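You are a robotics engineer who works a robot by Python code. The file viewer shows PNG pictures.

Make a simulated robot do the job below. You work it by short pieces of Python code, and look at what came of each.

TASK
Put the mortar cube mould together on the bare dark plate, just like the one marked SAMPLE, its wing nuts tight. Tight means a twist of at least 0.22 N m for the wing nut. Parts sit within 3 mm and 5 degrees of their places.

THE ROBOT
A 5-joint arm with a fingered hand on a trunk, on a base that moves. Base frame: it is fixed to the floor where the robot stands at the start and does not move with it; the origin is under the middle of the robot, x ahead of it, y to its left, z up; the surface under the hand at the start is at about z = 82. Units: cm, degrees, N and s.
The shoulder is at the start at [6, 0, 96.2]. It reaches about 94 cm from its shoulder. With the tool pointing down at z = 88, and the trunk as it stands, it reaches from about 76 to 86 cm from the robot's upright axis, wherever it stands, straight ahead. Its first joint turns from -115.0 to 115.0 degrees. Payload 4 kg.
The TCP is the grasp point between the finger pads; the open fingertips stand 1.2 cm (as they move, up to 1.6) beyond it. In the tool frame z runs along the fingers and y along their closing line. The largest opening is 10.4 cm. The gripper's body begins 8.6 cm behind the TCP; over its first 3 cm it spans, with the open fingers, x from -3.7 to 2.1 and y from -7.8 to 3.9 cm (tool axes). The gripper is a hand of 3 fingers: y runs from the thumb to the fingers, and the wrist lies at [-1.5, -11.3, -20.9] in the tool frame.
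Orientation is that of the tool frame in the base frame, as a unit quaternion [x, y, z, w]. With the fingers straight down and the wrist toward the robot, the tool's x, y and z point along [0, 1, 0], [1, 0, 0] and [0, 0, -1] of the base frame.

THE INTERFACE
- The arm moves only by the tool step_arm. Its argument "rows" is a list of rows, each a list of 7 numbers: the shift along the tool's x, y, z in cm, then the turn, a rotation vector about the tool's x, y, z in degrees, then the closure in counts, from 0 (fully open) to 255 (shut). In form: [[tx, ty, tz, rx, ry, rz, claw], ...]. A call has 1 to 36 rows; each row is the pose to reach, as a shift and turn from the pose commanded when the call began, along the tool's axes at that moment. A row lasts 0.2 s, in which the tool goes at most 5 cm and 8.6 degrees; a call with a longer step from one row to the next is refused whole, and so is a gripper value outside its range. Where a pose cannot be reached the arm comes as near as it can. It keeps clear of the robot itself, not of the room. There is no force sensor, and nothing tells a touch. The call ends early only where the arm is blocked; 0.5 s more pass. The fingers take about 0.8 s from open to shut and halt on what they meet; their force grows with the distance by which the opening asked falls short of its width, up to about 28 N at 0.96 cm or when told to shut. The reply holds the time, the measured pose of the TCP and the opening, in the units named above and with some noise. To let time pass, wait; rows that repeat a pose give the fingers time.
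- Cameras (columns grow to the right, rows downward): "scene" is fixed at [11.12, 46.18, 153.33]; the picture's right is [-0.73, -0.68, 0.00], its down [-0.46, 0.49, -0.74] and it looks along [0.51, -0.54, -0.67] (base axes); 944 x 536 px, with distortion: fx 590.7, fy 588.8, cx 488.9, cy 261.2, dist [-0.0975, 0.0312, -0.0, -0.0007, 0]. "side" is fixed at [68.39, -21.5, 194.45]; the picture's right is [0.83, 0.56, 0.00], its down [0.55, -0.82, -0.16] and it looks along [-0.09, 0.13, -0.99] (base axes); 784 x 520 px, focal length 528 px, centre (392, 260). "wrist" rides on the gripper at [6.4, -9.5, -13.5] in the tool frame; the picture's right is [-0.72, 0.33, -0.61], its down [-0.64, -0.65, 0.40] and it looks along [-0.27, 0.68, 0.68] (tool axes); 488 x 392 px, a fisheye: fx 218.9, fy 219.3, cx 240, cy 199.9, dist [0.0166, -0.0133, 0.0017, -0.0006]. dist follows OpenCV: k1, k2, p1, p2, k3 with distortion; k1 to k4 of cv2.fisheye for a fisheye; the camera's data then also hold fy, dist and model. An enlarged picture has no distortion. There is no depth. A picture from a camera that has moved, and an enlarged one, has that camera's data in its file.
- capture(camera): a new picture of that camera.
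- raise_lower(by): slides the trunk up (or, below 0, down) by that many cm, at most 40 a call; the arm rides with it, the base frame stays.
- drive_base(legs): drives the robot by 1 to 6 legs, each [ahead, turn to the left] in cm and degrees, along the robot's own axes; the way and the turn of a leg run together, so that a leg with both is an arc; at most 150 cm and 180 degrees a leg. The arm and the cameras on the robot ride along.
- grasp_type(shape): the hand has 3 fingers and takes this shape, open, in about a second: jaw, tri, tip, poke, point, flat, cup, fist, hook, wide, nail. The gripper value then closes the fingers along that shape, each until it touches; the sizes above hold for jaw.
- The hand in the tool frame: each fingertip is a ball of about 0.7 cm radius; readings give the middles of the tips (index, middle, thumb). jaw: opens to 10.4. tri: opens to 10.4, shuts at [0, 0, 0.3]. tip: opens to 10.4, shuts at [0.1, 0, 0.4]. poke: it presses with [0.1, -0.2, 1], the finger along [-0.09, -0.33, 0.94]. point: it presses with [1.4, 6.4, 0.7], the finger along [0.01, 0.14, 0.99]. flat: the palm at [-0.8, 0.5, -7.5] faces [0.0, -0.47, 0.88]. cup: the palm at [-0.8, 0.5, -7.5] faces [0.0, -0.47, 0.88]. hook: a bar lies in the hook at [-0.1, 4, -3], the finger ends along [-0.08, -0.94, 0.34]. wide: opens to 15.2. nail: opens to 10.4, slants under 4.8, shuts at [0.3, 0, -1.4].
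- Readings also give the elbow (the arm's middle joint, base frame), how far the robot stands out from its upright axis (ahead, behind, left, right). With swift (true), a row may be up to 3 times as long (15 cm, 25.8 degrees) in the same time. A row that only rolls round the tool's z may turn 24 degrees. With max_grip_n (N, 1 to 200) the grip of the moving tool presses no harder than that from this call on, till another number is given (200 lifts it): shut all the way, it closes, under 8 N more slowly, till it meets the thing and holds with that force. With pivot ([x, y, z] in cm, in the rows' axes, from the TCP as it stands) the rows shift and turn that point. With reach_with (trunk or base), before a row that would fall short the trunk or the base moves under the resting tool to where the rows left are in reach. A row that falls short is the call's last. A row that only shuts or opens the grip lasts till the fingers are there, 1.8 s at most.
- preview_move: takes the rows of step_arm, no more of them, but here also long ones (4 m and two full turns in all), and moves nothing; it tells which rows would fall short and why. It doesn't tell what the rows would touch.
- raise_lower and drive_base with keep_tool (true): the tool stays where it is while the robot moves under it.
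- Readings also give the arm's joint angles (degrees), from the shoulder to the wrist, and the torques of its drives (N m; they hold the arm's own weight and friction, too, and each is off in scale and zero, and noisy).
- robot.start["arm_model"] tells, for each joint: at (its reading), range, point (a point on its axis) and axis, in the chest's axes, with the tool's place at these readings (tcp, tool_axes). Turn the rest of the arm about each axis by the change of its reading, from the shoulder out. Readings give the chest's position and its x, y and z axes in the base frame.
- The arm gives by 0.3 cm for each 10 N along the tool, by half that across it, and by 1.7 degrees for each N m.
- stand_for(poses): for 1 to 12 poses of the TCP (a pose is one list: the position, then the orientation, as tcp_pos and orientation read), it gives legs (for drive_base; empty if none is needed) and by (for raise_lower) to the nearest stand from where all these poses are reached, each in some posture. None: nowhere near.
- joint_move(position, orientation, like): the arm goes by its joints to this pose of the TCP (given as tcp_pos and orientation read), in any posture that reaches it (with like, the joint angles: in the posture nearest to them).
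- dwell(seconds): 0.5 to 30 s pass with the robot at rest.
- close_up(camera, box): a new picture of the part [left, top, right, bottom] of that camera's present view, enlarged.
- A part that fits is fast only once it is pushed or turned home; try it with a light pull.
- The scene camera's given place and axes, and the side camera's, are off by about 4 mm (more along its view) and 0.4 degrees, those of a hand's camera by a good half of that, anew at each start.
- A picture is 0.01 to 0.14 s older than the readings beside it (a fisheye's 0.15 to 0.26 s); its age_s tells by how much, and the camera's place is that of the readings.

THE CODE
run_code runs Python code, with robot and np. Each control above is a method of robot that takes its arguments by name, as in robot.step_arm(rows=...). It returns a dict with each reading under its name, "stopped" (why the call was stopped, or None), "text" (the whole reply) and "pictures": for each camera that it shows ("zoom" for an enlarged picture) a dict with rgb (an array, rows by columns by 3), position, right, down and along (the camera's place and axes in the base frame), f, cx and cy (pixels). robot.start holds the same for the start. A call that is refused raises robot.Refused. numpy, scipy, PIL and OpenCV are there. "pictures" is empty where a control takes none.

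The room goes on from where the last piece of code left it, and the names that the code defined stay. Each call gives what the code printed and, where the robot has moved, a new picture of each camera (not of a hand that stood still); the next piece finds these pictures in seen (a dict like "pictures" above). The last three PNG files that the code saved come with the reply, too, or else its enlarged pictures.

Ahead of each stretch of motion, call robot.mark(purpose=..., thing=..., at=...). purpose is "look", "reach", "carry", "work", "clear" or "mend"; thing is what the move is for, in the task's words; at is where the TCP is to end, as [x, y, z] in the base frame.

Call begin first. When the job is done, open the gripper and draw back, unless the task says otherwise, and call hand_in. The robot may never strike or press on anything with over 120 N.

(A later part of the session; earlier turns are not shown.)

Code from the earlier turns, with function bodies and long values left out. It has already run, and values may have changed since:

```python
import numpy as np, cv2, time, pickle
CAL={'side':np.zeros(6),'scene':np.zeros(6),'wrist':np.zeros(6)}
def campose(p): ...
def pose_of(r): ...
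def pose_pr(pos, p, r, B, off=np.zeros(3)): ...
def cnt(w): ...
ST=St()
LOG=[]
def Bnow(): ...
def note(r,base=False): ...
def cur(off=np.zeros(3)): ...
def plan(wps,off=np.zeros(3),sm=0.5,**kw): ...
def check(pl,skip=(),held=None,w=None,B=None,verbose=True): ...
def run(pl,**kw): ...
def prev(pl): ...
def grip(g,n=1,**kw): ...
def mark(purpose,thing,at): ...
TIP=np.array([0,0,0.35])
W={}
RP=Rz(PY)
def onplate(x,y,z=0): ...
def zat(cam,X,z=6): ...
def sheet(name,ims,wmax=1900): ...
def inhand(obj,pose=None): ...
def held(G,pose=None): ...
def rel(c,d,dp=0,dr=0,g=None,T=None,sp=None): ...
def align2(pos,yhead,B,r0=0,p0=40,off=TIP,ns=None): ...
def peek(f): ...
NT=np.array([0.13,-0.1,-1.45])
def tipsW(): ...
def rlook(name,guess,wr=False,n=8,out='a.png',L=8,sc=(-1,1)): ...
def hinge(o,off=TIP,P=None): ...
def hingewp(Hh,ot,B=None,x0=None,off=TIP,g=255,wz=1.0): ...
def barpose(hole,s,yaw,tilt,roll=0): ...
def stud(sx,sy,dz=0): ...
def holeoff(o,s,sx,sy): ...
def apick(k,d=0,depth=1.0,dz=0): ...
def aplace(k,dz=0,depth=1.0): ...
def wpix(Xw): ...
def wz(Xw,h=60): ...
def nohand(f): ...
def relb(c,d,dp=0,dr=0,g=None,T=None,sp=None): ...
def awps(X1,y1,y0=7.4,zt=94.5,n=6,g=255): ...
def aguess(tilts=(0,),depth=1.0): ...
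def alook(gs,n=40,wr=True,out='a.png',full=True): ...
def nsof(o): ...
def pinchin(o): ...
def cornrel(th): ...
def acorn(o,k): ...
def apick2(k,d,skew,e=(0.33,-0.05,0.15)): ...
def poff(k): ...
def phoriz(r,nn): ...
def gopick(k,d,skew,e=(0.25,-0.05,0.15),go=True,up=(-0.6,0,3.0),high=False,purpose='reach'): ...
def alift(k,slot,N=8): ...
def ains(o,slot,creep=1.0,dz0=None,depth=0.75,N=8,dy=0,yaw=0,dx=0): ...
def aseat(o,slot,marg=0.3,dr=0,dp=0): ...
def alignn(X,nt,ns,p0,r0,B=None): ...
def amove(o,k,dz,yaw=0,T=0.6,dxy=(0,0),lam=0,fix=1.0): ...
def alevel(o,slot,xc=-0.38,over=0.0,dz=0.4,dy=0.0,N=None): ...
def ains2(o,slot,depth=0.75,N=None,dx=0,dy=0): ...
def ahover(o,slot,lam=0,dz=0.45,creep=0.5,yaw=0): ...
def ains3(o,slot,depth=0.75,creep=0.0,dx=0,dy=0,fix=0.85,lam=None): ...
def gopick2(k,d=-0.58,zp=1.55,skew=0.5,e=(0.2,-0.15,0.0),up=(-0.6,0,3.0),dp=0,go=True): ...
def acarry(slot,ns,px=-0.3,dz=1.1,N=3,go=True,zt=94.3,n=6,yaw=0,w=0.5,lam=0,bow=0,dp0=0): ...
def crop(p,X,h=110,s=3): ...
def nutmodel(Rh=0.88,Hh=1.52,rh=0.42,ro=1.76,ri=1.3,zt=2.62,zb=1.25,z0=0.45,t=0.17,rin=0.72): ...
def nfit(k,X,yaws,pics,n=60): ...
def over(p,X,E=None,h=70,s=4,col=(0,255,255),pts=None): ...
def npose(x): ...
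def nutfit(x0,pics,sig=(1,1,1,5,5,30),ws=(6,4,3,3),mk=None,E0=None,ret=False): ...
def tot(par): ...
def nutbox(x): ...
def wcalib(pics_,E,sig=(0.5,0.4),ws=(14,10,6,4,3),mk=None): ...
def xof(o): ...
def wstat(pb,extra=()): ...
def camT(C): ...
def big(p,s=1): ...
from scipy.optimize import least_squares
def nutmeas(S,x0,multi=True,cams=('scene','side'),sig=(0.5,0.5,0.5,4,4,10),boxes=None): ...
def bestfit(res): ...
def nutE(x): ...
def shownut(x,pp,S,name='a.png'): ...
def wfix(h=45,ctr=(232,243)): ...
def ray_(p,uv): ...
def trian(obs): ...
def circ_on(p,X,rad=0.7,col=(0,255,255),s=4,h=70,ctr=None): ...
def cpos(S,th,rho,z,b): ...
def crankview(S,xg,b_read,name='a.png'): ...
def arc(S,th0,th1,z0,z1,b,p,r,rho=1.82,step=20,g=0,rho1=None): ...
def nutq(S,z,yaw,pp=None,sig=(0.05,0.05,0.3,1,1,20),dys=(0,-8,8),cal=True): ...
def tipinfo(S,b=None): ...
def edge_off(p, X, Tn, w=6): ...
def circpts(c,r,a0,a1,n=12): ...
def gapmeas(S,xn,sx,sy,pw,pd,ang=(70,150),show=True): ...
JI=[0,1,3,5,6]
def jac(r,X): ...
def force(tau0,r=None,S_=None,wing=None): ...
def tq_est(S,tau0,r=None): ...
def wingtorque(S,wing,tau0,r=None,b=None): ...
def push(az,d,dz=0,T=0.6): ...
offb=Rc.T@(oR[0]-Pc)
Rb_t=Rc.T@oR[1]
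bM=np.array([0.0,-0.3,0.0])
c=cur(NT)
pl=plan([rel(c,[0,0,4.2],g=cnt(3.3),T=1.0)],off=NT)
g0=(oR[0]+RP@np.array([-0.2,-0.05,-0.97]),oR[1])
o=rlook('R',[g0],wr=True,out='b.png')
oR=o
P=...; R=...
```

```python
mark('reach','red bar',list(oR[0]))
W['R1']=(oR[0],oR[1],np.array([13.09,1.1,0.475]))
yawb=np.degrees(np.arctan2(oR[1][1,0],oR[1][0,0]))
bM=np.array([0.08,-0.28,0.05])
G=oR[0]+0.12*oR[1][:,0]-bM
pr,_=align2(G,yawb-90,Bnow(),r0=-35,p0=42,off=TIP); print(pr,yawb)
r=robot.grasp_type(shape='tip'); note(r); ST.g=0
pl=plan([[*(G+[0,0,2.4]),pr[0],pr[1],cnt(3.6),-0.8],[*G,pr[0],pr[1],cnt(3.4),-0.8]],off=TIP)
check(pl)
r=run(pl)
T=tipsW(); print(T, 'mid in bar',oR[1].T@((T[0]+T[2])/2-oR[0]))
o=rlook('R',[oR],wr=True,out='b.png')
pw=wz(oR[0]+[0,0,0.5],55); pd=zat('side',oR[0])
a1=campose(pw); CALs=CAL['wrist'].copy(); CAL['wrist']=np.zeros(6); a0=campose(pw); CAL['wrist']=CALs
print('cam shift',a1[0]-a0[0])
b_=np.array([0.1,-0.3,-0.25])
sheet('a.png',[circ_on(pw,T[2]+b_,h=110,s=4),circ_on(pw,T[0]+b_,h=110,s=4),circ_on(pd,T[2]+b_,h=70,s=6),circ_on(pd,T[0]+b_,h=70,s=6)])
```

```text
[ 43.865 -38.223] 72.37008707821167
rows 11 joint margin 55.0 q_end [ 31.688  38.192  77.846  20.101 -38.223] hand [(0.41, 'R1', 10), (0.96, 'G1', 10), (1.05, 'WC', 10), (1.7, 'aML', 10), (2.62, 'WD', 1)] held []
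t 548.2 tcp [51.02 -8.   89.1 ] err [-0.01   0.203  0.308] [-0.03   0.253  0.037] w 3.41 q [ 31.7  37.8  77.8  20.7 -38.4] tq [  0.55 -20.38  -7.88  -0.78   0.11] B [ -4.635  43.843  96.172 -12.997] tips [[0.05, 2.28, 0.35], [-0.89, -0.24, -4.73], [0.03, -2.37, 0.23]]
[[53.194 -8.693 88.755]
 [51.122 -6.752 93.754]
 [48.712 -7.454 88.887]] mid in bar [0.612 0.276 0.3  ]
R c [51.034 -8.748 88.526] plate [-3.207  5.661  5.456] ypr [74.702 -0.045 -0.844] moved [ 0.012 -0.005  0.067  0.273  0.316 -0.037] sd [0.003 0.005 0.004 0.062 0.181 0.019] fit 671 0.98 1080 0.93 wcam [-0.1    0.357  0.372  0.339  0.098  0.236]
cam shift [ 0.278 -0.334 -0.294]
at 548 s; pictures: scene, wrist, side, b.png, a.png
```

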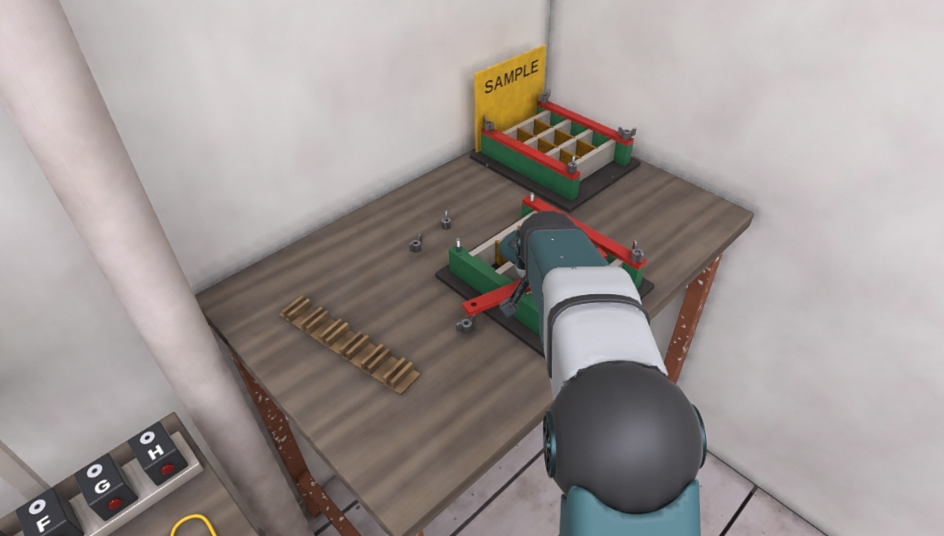

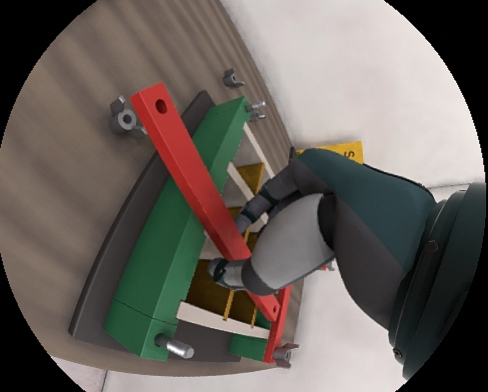

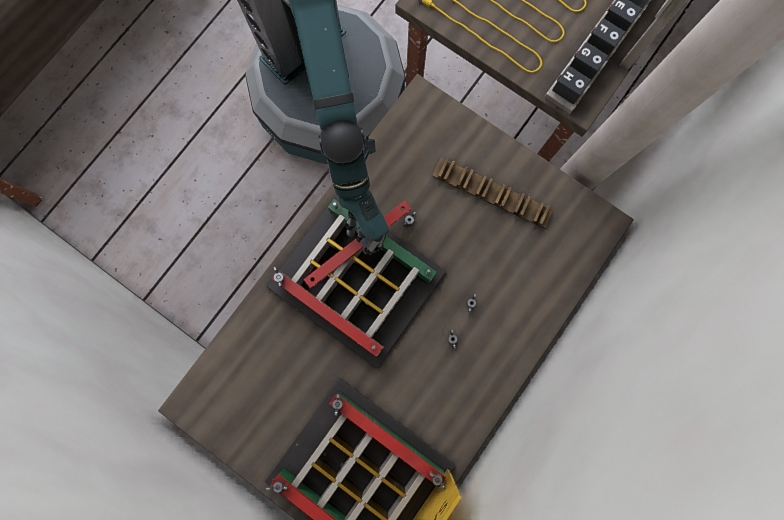

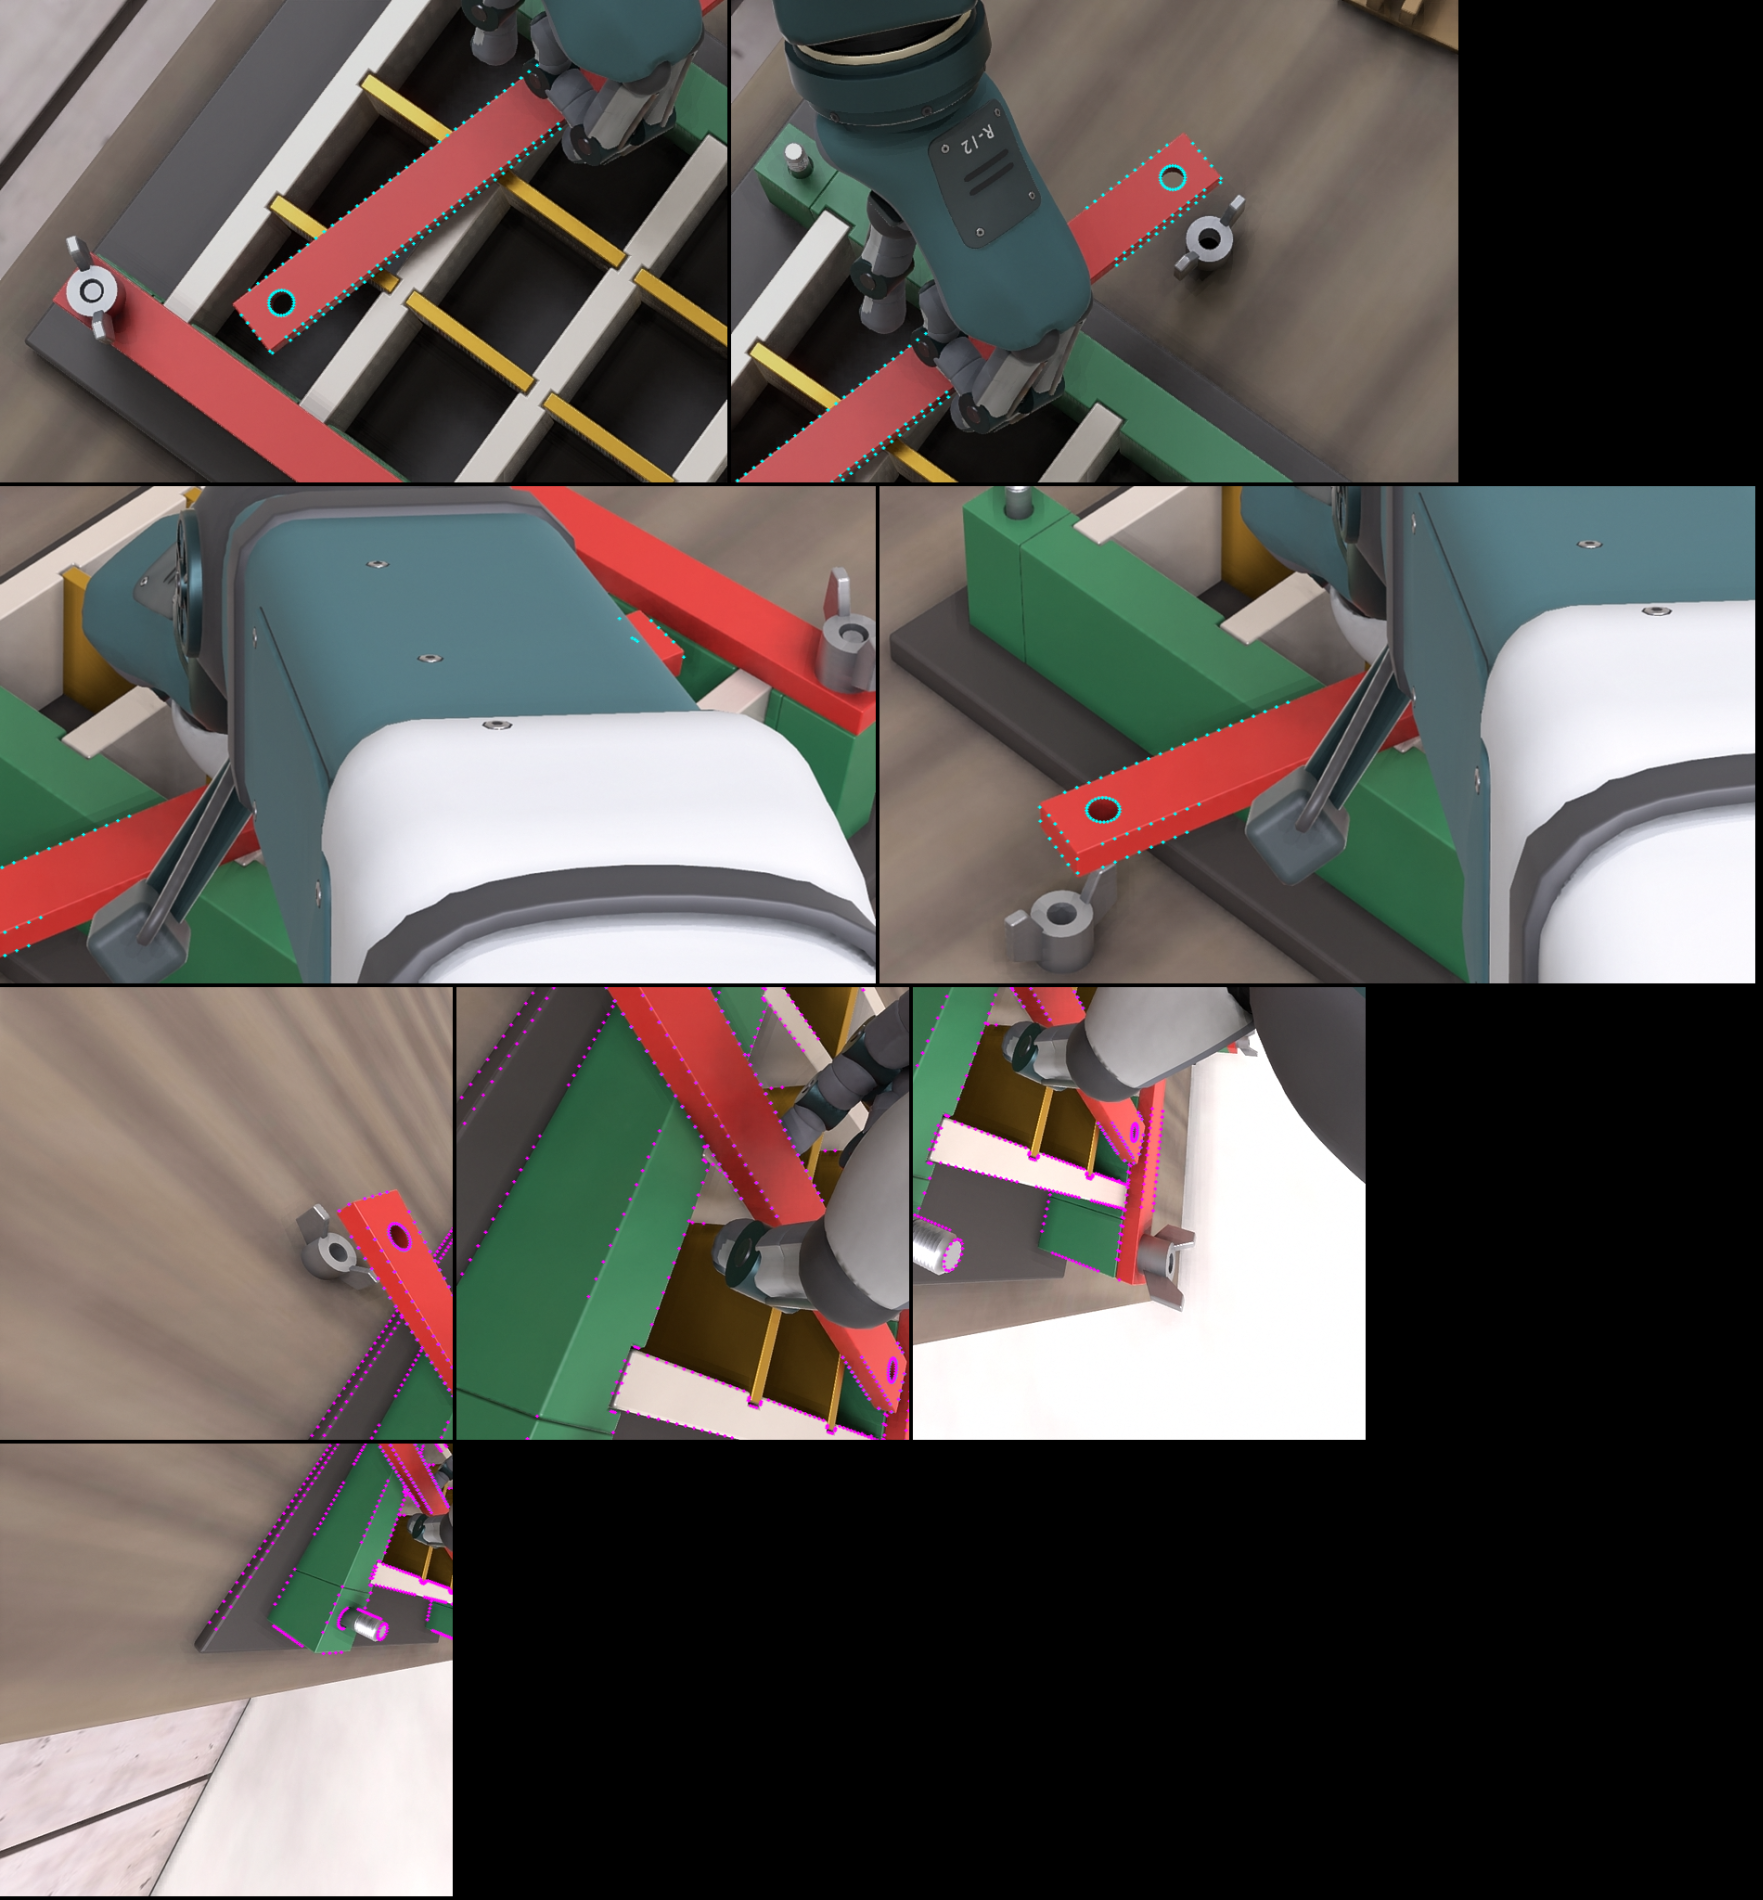

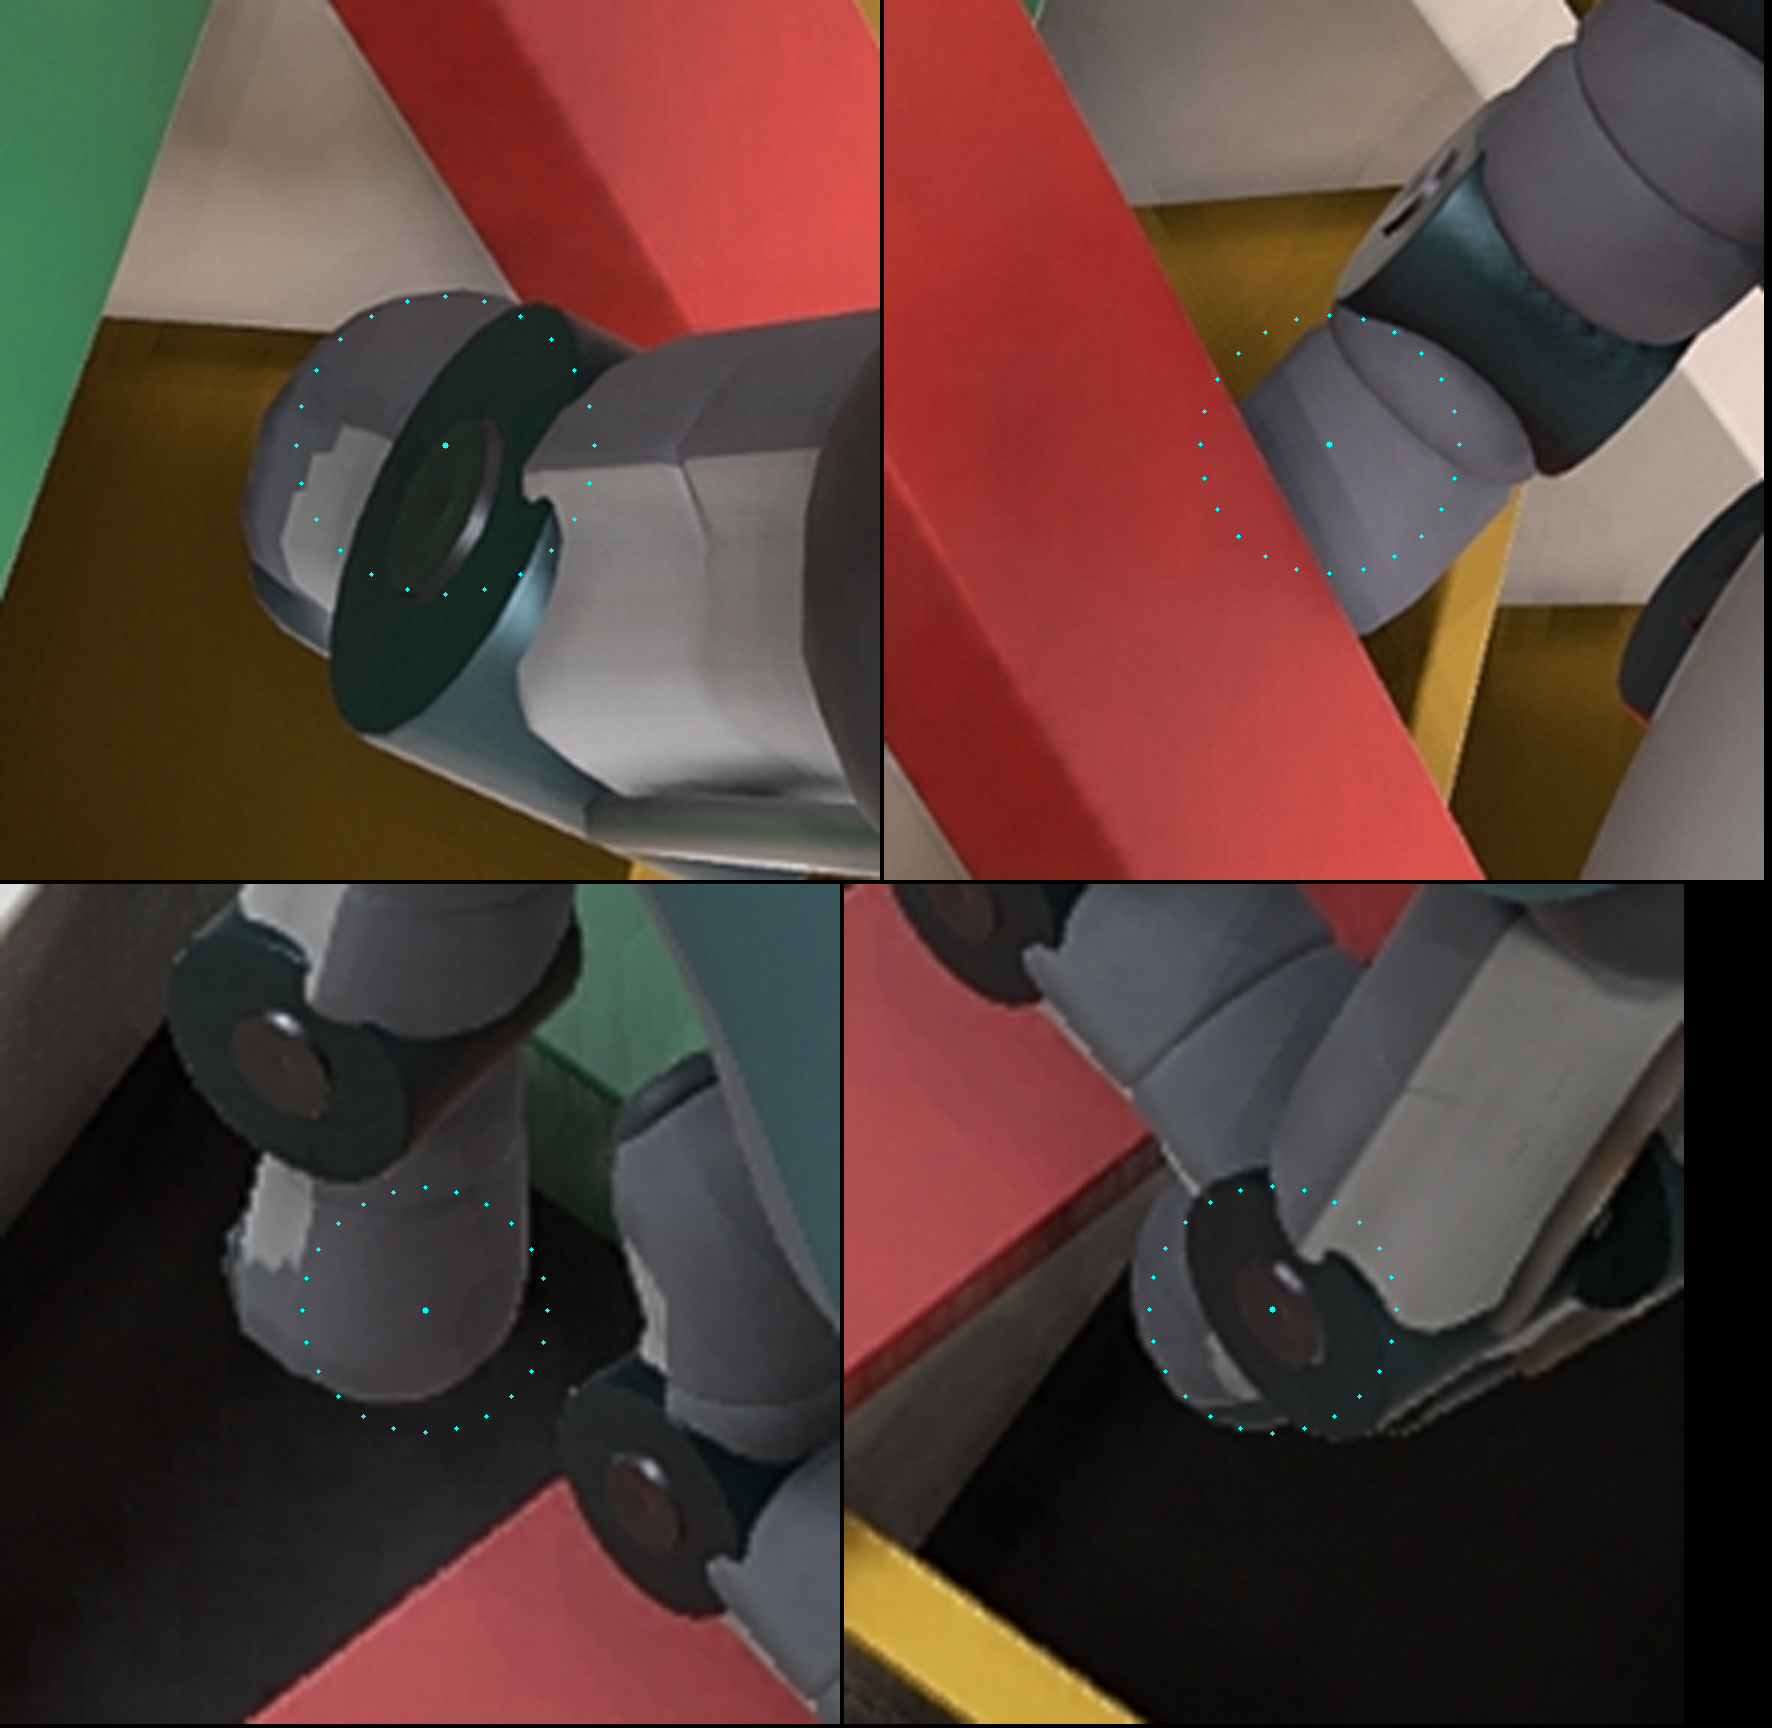

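```python
oR=o
c=cur(TIP)
d=oR[1]@np.array([-0.2,-0.25,-0.03])
pl=plan([relb(c,d,g=cnt(3.0),T=0.5)],off=TIP)
r=run(pl)
r=grip(255,1,max_grip_n=16)
T=tipsW(); print('mid in bar',oR[1].T@((T[0]+T[2])/2+[-0.1,-0.26,-0.25]-oR[0]))
W.pop('R1')
o=rlook('R',[oR],wr=True,out='b.png')
print(pinchin(o),nsof(o))
```

```text
t 549.4 tcp [51.2  -8.39 89.05] err [-0.009  0.079  0.285] [-0.03   0.253  0.088] w 2.99 q [ 31.7  38.4  77.   20.9 -38.5] tq [  0.52 -20.25  -8.23  -0.83   0.04] B [ -4.635  43.843  96.172 -12.997] tips [[-0.02, 2.2, 0.44], [-0.86, -0.39, -4.67], [-0.03, -2.21, 0.33]]
t 550.9 tcp [51.04 -8.37 89.  ] err [-0.169  0.099  0.235] [-0.05   0.096  0.123] w 1.79 q [ 31.8  38.4  77.1  20.8 -38.4] tq [ -0.07 -20.07  -7.23  -0.53   0.11] B [ -4.634  43.842  96.172 -12.997] tips [[0.2, 1.49, 0.35], [-0.9, -0.32, -5.26], [0.17, -1.6, 0.25]]
mid in bar [ 0.119  0.184 -0.124]
R c [50.98  -8.661 88.527] plate [-3.265  5.745  5.457] ypr [75.193 -0.012 -0.77 ] moved [0.02  0.002 0.09  0.029 0.233 0.004] sd [0.003 0.005 0.005 0.063 0.189 0.019] fit 668 0.98 774 0.88 wcam [-0.089  0.378  0.339  0.277 -0.001  0.271]
[ 0.101 -0.166 -0.08 ] [-0.037  0.999  0.004]
at 551 s; pictures: scene, wrist, side, b.png
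```

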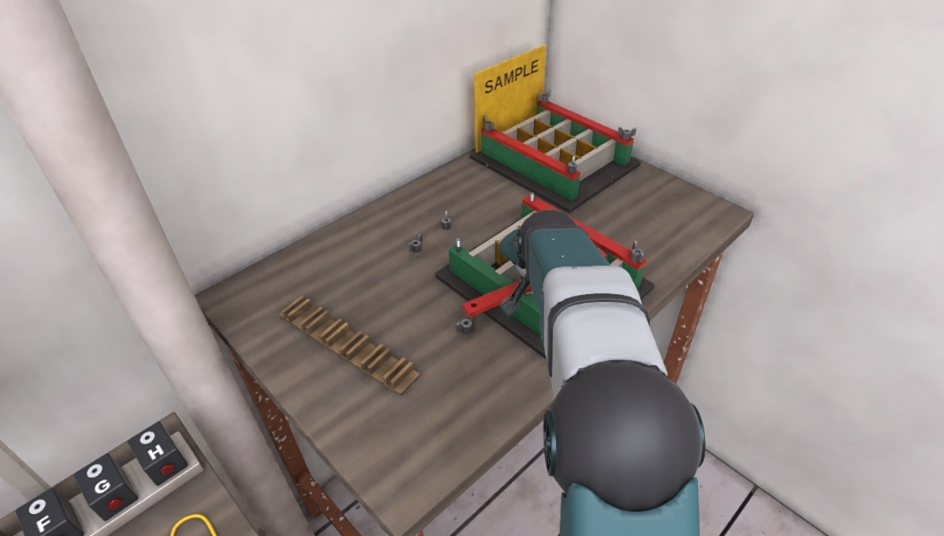

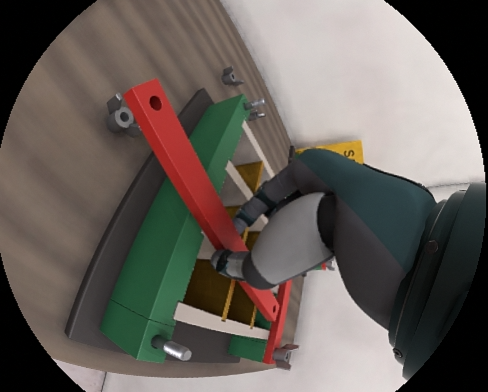

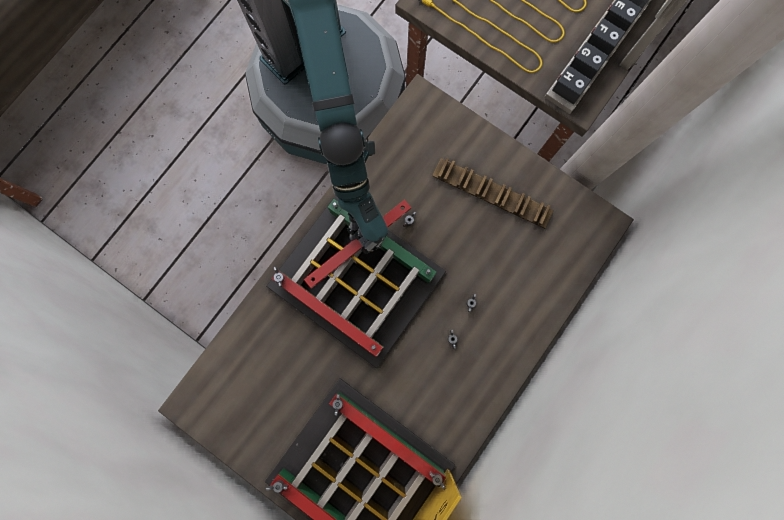

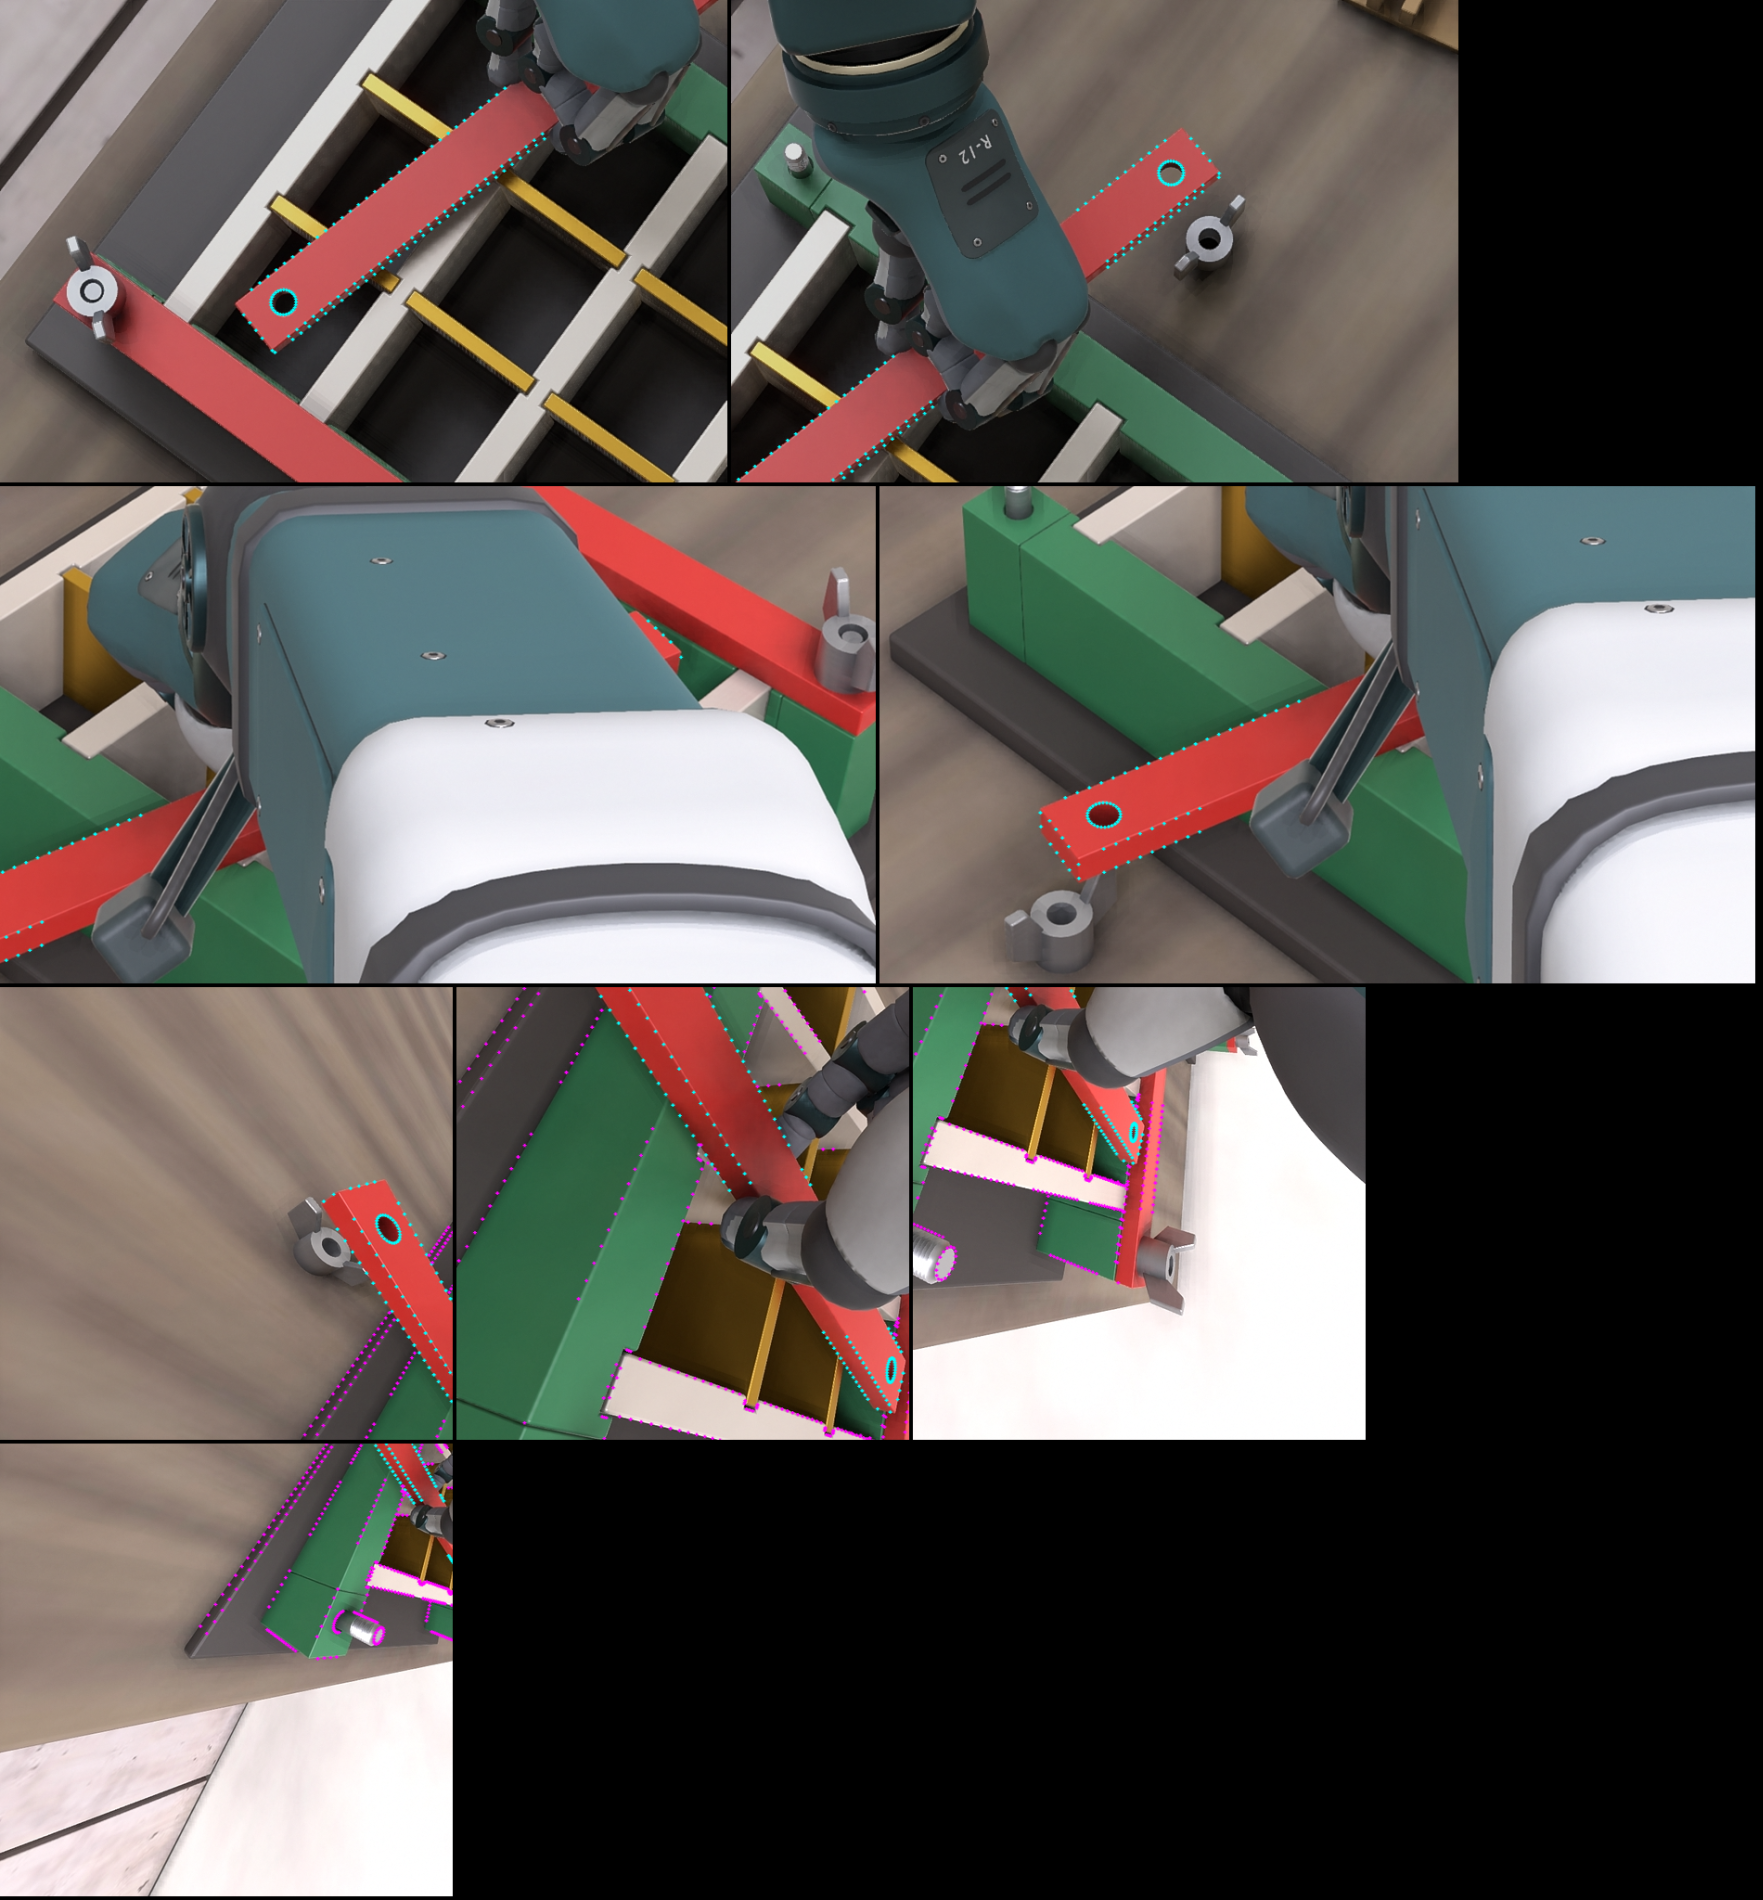

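```python
oR=o
def rigidwp(oR,hole,s,tilt,B=None,P=None):
    B=Bnow() if B is None else B
    Pc,Rc=P or ST.cmd
    hb=oR[0]+oR[1]@np.array([s*11.69,0,-0.475]); ho=Rc.T@(hb-Pc); Rb=Rc.T@oR[1]
    c=cur(TIP)
    def f(x):
        P_,R_=pose_pr(np.array(x[:3]),x[3],x[4],B,TIP)[:2]; M=R_@Rb
        return np.r_[P_+R_@ho-hole,10*(M[2,0]-np.sin(np.radians(tilt))),10*M[2,1]]
    s_=least_squares(f,list(c)); P_,R_=pose_pr(s_.x[:3],s_.x[3],s_.x[4],B,TIP)[:2]
    return list(s_.x),(P_+R_@(Rc.T@(oR[0]-Pc)),R_@Rb)
mark('carry','red bar',list(stud(-1,1)+[3,11,1.6]))
w,og=rigidwp(oR,stud(-1,1)+[0,0,0.75],-1,3.0); print(np.round(w,2),og[0],np.degrees(np.arctan2(og[1][1,0],og[1][0,0])))
c=cur(TIP)
pl=plan([[c[0],c[1],c[2]+3.0,c[3],c[4],255,0.4],[c[0]-0.6,c[1]+2.5,c[2]+4.8,c[3],c[4],255,0.5],[w[0],w[1]-0.3,w[2]+1.0,w[3],w[4],255,0.55],[*w,255,-0.6]],off=TIP)
Pc,Rc=ST.cmd; ob=Rc.T@(oR[0]-Pc); Rb=Rc.T@oR[1]
for q in pl:
    P,R=q[0]; cb=P+R@ob; M=R@Rb
    print(np.round(RP.T@(cb+M@np.array([-11.69,0,-0.475])-stud(-1,1)),1),np.round(RP.T@(cb+M@np.array([11.69,0,-0.475])-stud(-1,1)),1))
check(pl); prev(pl)
```

```text
[ 45.52   6.63  92.22  41.85 -34.79] [45.334  6.561 92.291] 76.96407003380078
[  5.4 -14.8  -2.1] [11.4  7.8 -2.1]
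[  5.4 -14.8  -1.3] [11.4  7.8 -1.3]
[  5.4 -14.7  -0.1] [11.4  8.  -0.1]
[  5.3 -14.    1.1] [11.1  8.6  1.1]
[  5.  -12.8   1.9] [10.6  9.9  1.9]
[  4.4 -11.3   2.3] [ 9.9 11.5  2.4]
[ 3.8 -9.6  2.2] [ 9.1 13.1  2.5]
[ 3.1 -7.9  2.2] [ 8.3 14.9  2.6]
[ 2.4 -6.3  2.1] [ 7.4 16.6  2.7]
[ 1.7 -4.6  2. ] [ 6.6 18.3  2.8]
[ 1.  -2.9  1.9] [ 5.7 20.   2.9]
[ 0.4 -1.4  1.8] [ 5.  21.5  2.9]
[ 0.1 -0.5  1.6] [ 4.5 22.4  2.8]
[-0.  -0.2  1.3] [ 4.4 22.8  2.5]
[-0.  -0.1  1. ] [ 4.3 22.9  2.2]
[-0.  -0.   0.8] [ 4.3 22.9  2. ]
[0.  0.  0.8] [ 4.3 22.9  2. ]
rows 17 joint margin 32.0 q_end [ 25.08   14.207 107.712  16.235 -34.787] hand [(-0.0, 'WC', 0), (1.62, 'G1', 0), (1.86, 'aML', 0), (2.1, 'aNL', 0), (5.66, 'sNL', 6)] held []
every row is in reach
at 551 s; pictures: scene, wrist, side
```

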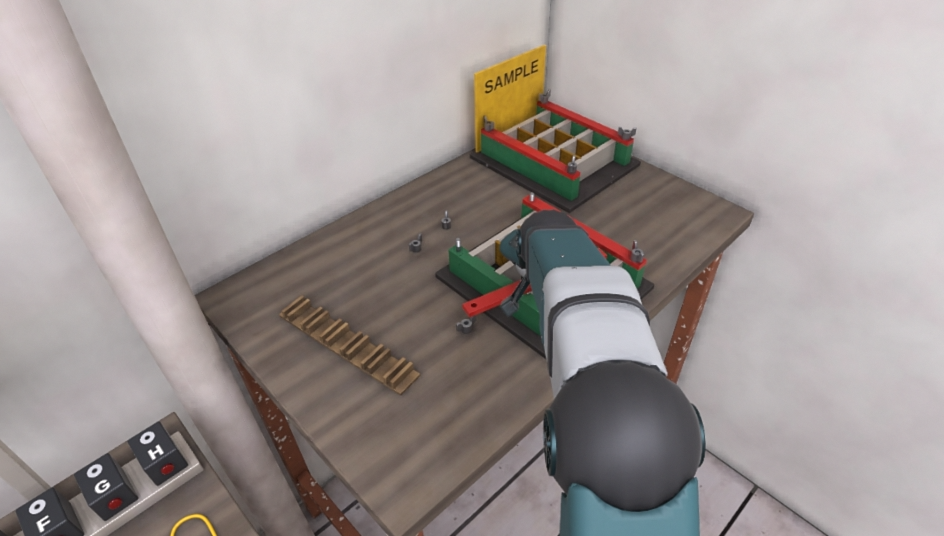

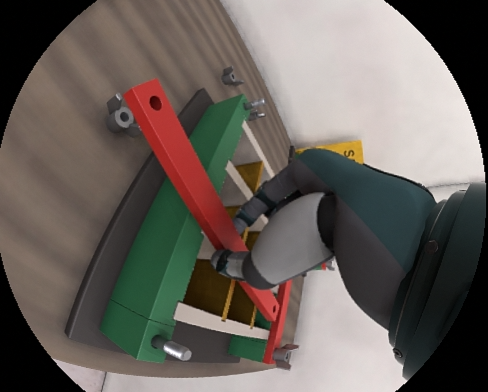

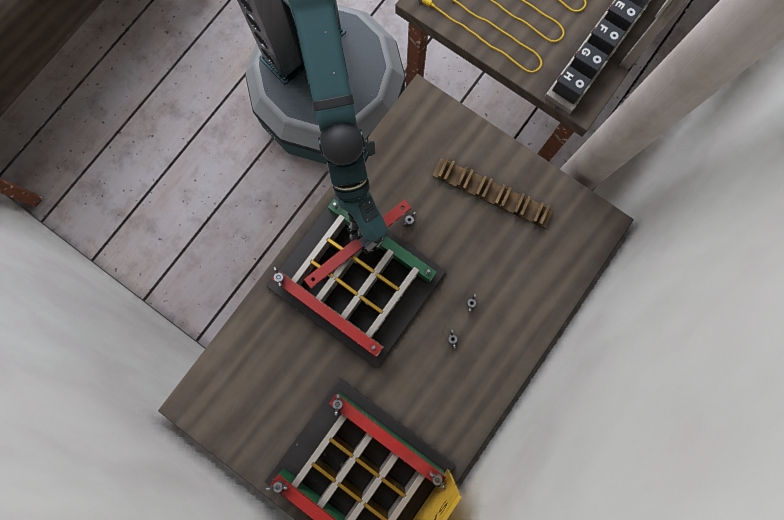

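```python
w[2]+=0.35; og=(og[0]+[0,0,0.35],og[1])
pl=plan([[c[0],c[1],c[2]+3.0,c[3],c[4],255,0.4],[c[0]-0.6,c[1]+2.5,c[2]+4.8,c[3],c[4],255,0.5],[w[0],w[1]-0.3,w[2]+0.7,w[3],w[4],255,0.55],[*w,255,-0.5]],off=TIP)
r=run(pl)
o=rlook('R',[og,(og[0]-[0,0,0.3],og[1])],wr=True,out='b.png')
print('hole',holeoff(o,-1,-1,1),pinchin(o),nsof(o))
```

```text
t 555.1 tcp [45.51  6.88 93.14] err [-0.038  0.124  0.25 ] [-0.157  0.369  0.362] w 1.78 q [ 25.   13.5 107.5  17.5 -35.2] tq [  0.31 -15.72  -9.95  -1.27   0.07] B [ -4.634  43.841  96.172 -12.997] tips [[0.37, 1.45, 0.4], [-0.95, -0.15, -5.94], [0.17, -1.56, 0.29]]
R c [45.32   6.917 92.51 ] plate [-9.559 21.078  9.44 ] ypr [80.314 -7.334  1.906] moved [ 0.001 -0.016 -0.002 -0.339 -0.627 -0.09 ] sd [0.003 0.005 0.006 0.05  0.197 0.033] fit 640 0.93 651 0.9 wcam [ 0.036  0.265  0.201  0.438 -0.22   0.212]
hole [0.175 0.434 0.091] [-0.233 -0.253  0.096] [-0.005  1.     0.026]
at 555 s; pictures: scene, wrist, side, b.png
```

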